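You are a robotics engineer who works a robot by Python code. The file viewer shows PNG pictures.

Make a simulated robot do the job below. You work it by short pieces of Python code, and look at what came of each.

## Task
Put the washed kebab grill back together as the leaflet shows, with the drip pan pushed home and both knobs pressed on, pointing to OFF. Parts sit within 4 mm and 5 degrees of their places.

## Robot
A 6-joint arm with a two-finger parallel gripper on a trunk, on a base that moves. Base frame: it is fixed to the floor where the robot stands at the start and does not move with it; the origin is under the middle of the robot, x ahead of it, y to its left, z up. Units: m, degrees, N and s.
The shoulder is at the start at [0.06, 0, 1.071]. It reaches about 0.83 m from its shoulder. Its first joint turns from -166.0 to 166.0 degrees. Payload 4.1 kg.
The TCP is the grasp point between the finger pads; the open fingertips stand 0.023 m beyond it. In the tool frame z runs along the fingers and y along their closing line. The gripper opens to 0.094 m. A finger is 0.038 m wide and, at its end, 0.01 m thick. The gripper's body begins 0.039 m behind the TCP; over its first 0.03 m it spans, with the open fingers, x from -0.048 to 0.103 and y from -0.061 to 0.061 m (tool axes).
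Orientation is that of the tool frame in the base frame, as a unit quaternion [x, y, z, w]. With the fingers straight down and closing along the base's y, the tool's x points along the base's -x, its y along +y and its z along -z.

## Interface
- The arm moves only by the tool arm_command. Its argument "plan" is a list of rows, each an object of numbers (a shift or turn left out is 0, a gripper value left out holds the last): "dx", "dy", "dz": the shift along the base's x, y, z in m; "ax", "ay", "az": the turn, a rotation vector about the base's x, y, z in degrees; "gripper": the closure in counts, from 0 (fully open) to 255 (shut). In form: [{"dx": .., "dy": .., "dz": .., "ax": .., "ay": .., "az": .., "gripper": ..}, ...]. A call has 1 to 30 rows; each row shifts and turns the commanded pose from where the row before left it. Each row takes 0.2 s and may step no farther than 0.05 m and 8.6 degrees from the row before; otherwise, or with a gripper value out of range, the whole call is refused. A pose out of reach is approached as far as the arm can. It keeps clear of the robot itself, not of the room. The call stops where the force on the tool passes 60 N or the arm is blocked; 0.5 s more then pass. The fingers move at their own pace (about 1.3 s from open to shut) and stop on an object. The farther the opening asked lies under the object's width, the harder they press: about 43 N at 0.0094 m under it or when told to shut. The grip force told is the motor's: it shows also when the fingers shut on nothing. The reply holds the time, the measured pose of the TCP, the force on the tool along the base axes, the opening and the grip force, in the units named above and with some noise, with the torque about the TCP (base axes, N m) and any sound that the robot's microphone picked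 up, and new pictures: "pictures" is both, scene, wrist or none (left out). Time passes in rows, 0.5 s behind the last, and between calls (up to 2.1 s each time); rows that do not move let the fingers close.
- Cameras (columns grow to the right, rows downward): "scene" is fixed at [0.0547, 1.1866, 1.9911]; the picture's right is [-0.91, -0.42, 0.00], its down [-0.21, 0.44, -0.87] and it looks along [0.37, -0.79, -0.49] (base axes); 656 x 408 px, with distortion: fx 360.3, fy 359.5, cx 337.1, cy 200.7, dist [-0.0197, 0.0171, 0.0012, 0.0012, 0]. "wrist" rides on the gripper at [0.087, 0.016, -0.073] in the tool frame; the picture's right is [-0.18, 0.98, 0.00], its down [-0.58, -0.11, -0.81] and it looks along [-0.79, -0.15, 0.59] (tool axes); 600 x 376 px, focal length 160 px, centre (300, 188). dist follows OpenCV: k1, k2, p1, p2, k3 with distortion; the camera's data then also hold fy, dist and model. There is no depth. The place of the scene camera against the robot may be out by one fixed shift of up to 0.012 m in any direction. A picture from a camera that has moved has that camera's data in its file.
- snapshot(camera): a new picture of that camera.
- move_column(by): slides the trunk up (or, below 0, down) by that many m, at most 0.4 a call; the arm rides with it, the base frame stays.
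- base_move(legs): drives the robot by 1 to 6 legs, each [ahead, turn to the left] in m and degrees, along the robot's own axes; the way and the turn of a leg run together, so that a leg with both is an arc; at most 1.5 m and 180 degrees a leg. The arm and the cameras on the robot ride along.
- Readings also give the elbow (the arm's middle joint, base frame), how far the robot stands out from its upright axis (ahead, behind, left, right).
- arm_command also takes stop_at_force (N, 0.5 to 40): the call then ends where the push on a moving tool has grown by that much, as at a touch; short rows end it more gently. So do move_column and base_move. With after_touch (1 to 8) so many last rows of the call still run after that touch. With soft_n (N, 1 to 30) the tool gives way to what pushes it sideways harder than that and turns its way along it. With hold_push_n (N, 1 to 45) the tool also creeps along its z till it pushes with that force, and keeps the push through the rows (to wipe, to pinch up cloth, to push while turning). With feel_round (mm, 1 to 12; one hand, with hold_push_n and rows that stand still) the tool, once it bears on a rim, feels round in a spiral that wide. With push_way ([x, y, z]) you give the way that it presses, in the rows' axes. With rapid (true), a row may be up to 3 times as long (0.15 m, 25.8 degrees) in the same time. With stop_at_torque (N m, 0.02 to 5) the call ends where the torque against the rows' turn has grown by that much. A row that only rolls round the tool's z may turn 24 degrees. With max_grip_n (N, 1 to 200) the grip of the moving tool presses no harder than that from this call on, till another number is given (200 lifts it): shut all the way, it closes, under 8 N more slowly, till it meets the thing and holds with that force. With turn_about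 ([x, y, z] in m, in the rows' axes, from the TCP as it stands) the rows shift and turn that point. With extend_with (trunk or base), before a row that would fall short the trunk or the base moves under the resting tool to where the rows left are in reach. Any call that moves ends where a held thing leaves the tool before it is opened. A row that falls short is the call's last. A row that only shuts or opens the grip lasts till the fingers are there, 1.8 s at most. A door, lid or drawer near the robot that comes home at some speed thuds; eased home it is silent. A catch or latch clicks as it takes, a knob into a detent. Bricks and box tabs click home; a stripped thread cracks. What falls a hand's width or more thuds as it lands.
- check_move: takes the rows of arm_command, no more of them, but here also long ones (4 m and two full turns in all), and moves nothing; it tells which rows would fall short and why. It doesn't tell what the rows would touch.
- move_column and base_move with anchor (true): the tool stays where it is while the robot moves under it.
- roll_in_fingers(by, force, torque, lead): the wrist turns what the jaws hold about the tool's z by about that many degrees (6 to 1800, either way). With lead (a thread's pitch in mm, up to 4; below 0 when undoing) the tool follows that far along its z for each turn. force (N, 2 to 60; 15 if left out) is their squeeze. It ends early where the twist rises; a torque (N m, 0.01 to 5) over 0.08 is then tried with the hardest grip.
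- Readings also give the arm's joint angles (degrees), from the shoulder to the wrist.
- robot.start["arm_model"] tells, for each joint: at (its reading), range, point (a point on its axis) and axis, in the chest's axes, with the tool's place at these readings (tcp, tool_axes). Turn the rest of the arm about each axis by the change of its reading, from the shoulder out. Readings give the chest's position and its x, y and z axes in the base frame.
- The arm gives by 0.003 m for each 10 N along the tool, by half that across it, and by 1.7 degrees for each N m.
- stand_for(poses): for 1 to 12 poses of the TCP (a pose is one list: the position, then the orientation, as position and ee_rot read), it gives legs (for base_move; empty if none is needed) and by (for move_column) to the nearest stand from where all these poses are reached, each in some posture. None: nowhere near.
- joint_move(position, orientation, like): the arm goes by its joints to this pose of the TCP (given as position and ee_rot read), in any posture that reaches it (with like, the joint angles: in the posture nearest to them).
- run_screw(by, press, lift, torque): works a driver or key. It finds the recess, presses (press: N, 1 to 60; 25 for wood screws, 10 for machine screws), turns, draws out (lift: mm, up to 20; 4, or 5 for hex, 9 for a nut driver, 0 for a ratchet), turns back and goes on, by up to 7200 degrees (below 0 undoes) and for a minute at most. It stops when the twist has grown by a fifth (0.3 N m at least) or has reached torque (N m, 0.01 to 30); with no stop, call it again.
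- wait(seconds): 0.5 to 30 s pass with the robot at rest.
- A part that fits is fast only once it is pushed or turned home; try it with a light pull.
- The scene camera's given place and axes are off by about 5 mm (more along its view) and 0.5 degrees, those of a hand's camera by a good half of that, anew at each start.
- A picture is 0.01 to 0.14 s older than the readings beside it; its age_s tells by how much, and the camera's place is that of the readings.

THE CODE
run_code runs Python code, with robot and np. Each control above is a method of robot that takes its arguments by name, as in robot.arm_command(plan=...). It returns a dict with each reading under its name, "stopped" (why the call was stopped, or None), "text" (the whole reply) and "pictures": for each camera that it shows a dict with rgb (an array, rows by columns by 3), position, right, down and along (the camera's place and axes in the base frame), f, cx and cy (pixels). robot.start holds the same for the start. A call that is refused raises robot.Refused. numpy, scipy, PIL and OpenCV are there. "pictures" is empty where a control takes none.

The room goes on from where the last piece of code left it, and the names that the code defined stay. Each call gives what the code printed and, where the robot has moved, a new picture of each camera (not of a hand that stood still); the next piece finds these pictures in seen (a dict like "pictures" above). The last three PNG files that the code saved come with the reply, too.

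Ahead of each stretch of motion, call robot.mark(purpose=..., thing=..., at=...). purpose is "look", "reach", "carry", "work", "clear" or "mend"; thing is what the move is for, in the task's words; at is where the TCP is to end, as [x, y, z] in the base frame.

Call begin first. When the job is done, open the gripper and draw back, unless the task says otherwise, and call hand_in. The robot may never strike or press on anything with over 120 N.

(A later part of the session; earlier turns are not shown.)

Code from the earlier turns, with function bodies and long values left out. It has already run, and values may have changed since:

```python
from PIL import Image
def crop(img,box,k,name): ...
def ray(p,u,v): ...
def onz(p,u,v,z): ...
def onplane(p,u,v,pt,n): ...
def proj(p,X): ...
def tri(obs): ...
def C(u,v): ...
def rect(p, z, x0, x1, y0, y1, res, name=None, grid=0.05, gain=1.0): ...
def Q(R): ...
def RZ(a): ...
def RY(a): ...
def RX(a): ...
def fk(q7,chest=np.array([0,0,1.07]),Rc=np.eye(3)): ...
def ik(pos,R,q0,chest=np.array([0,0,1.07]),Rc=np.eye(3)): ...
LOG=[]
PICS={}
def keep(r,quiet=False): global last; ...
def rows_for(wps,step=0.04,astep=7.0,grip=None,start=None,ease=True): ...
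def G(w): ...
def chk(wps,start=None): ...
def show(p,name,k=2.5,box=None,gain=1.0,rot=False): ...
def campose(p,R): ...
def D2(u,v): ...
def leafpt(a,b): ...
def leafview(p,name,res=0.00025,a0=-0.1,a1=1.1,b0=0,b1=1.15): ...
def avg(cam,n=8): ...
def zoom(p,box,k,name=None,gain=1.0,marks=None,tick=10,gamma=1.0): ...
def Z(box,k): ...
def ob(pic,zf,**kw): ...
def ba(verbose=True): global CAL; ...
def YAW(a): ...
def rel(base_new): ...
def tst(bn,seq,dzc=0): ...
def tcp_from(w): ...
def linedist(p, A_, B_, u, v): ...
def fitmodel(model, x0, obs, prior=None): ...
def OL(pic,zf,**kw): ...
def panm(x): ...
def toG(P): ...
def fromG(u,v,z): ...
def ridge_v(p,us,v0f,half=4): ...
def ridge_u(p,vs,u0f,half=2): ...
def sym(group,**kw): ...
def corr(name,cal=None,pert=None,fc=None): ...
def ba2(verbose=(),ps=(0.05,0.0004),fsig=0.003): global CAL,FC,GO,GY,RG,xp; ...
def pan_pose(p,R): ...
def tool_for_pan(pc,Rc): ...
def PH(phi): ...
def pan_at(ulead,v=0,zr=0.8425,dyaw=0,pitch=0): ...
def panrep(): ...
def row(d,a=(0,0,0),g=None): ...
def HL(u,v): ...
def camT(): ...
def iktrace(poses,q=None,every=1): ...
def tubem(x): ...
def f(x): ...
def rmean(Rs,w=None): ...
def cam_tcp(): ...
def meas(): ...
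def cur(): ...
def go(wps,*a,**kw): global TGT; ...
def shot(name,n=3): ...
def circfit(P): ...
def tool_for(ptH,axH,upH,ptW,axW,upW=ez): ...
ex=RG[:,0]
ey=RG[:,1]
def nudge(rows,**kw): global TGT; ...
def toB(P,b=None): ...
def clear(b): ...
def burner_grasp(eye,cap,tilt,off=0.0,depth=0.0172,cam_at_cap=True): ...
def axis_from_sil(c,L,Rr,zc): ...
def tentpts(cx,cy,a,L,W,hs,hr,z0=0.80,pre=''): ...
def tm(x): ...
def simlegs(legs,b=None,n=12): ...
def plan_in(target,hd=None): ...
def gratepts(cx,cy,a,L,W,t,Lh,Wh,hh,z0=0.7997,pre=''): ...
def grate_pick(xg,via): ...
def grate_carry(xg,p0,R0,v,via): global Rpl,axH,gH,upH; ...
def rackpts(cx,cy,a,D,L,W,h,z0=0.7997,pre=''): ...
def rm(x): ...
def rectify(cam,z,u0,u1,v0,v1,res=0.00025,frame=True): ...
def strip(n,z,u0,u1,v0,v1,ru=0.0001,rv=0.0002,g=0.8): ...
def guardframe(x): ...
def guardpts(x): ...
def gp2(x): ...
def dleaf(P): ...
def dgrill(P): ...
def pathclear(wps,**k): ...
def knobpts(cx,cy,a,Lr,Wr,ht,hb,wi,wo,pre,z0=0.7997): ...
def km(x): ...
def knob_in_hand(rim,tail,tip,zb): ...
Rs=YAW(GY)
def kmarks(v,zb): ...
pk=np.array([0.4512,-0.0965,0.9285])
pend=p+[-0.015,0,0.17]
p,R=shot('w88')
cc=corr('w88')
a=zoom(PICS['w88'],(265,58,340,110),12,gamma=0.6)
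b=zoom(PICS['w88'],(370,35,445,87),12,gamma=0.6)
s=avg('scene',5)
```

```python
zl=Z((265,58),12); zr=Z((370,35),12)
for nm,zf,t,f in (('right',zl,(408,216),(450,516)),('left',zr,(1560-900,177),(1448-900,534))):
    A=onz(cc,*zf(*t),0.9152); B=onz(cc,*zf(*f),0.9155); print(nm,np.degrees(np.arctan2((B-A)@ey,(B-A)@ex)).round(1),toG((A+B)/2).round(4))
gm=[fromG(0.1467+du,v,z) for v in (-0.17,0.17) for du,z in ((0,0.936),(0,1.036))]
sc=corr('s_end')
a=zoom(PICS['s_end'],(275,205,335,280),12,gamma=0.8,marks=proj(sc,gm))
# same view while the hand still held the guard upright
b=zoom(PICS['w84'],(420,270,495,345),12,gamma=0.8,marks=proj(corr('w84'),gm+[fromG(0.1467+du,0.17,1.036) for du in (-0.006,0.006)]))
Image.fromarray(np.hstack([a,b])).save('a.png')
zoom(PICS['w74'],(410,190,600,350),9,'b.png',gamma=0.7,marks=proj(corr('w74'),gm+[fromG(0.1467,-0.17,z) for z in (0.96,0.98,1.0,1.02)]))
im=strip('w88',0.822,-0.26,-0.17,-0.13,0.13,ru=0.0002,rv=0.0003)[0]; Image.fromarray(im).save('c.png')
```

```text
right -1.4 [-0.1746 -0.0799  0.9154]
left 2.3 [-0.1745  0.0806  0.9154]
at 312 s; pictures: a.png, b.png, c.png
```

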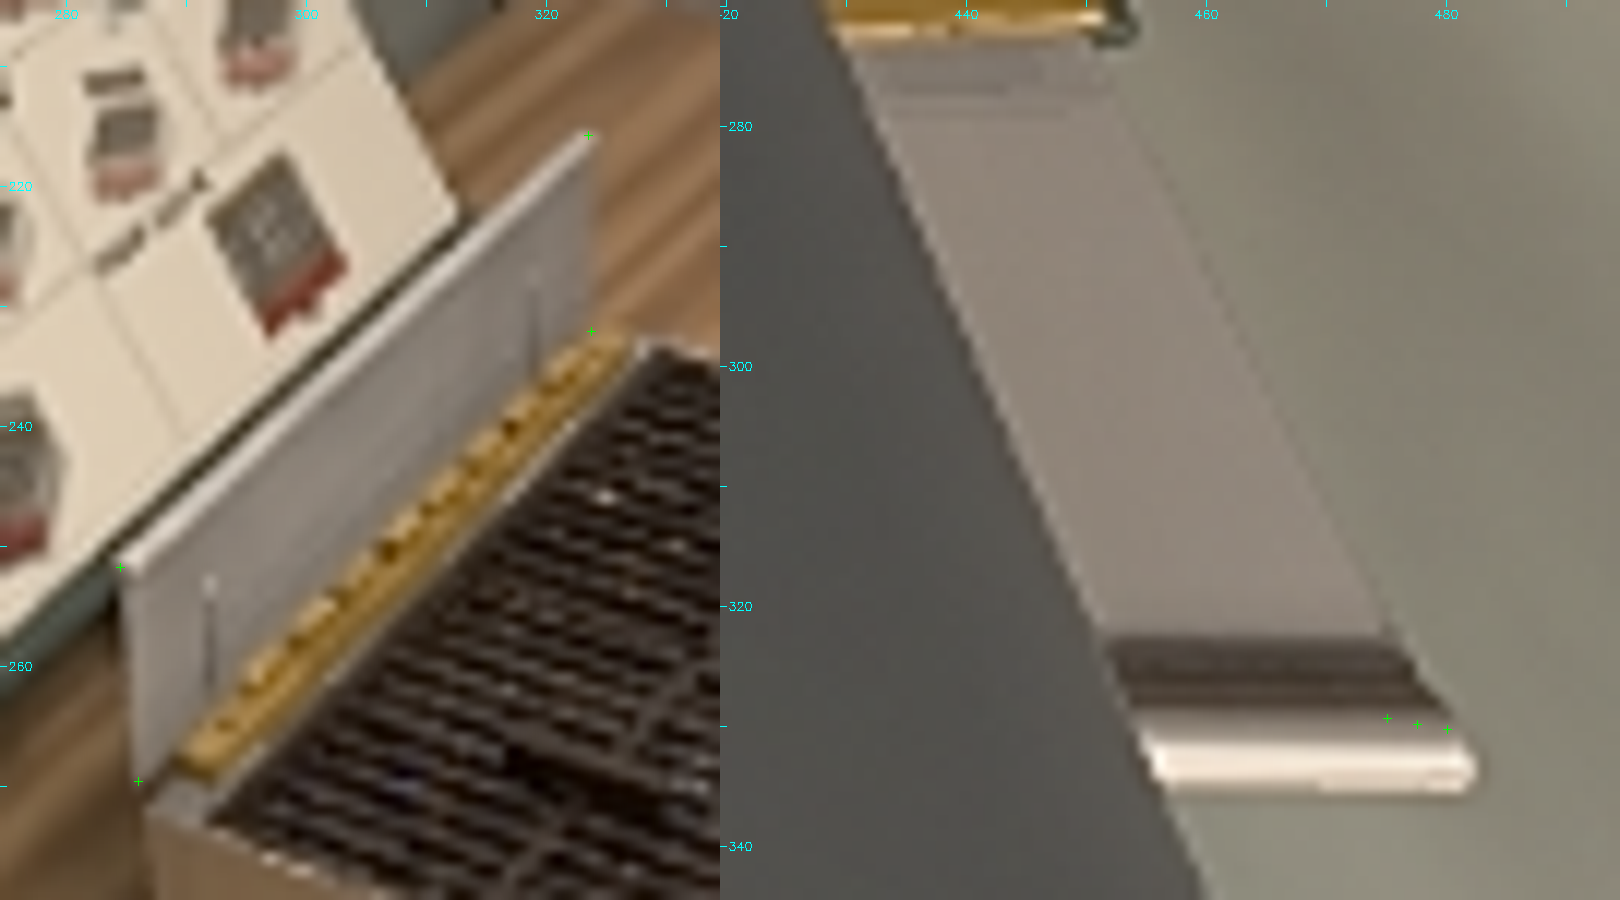

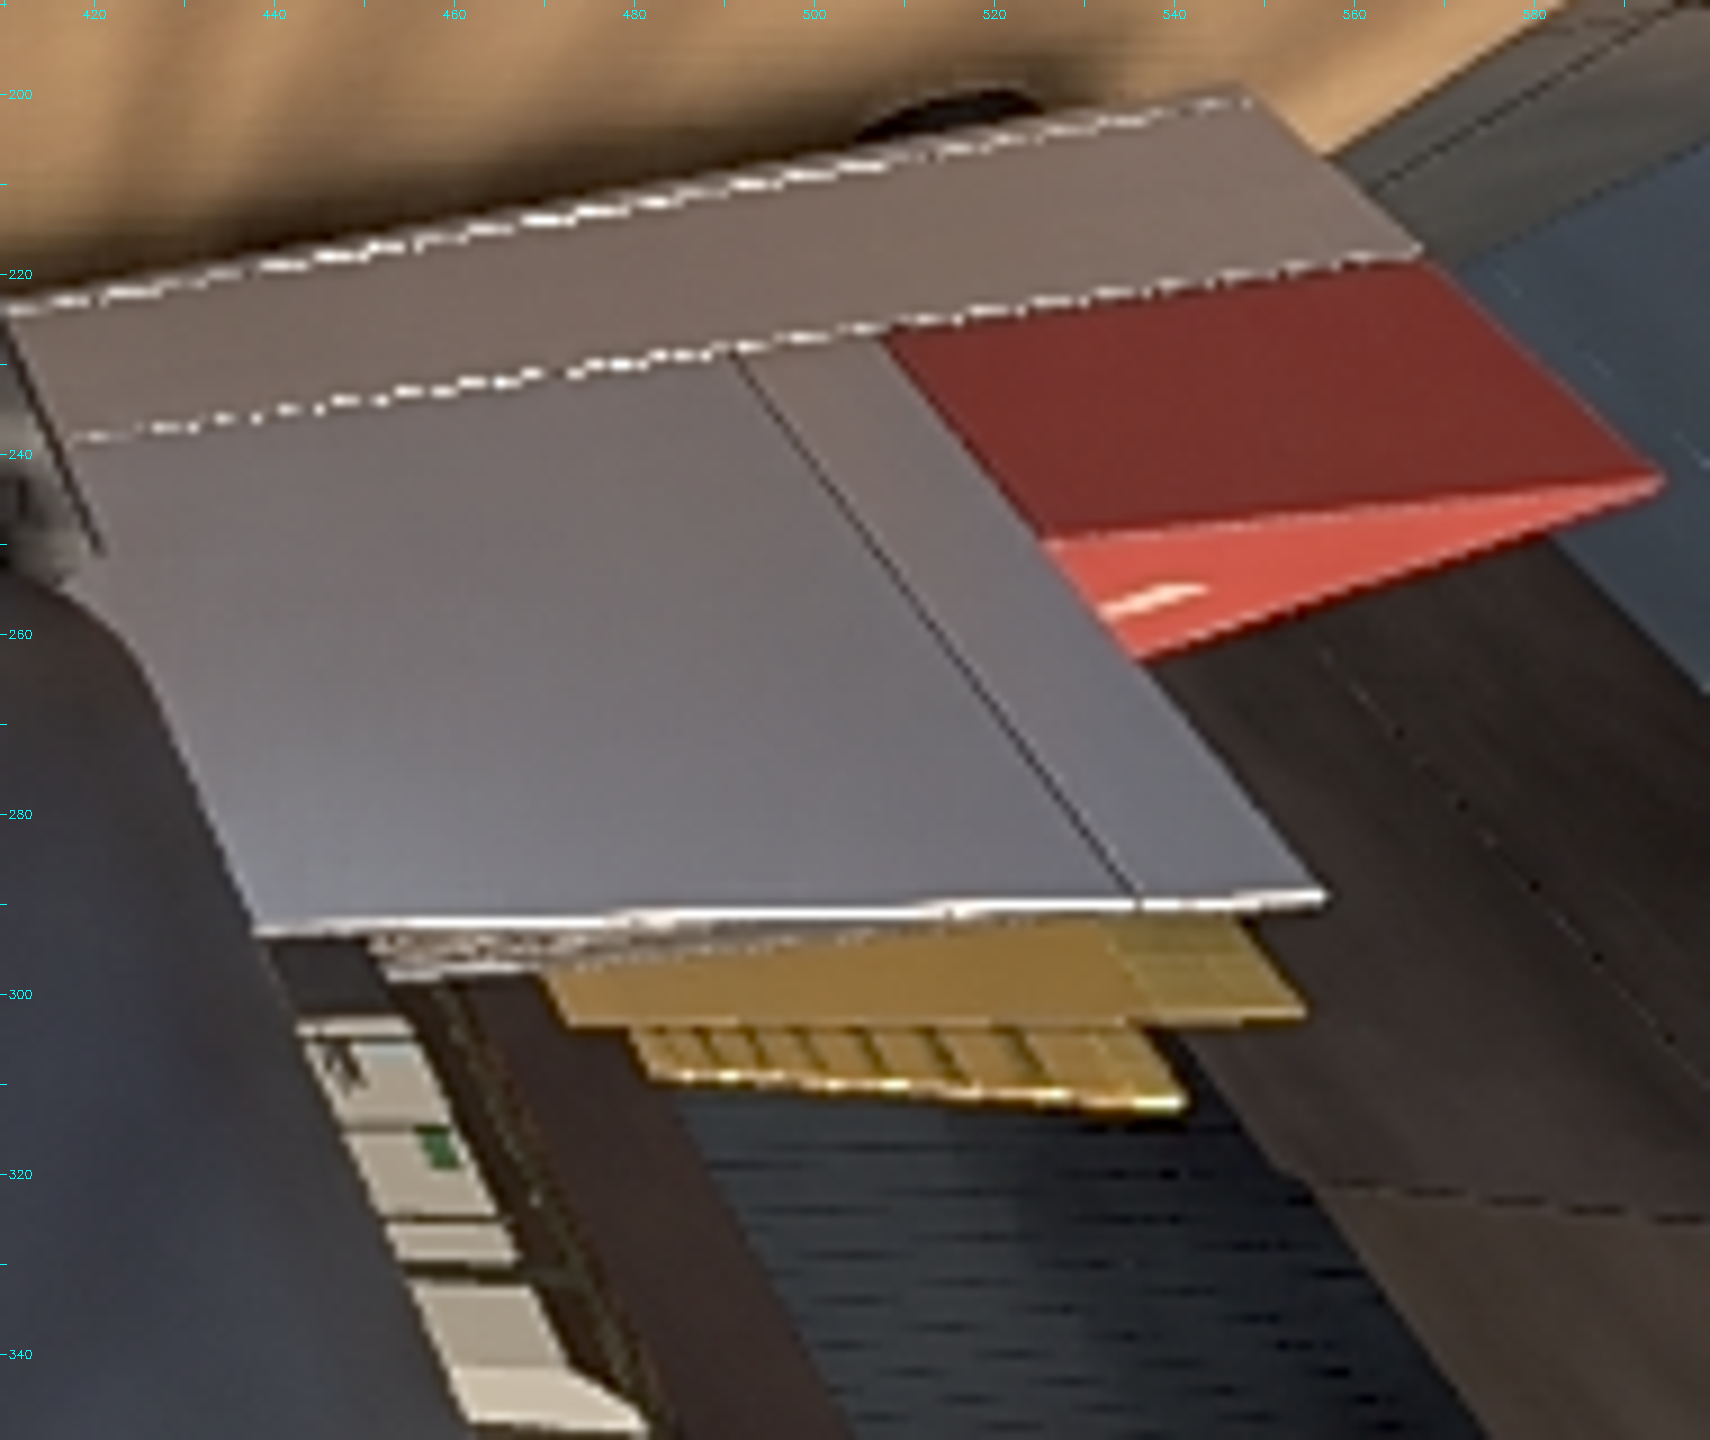

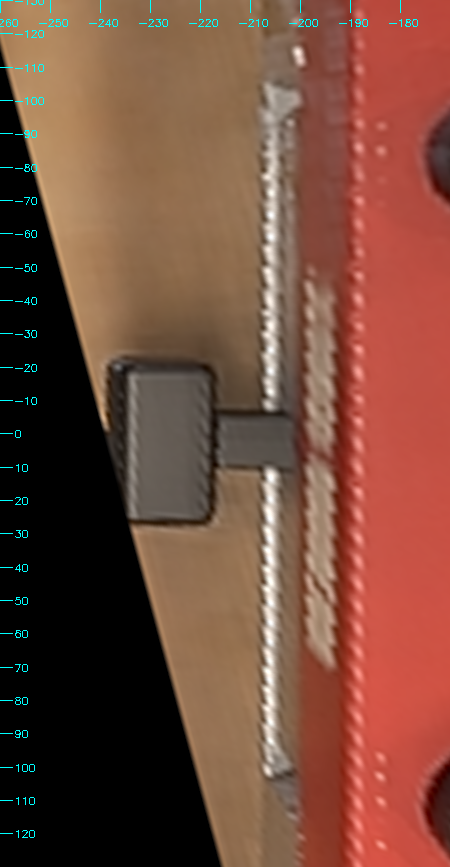

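Request:
hand_in()

```text
Handed in.
```

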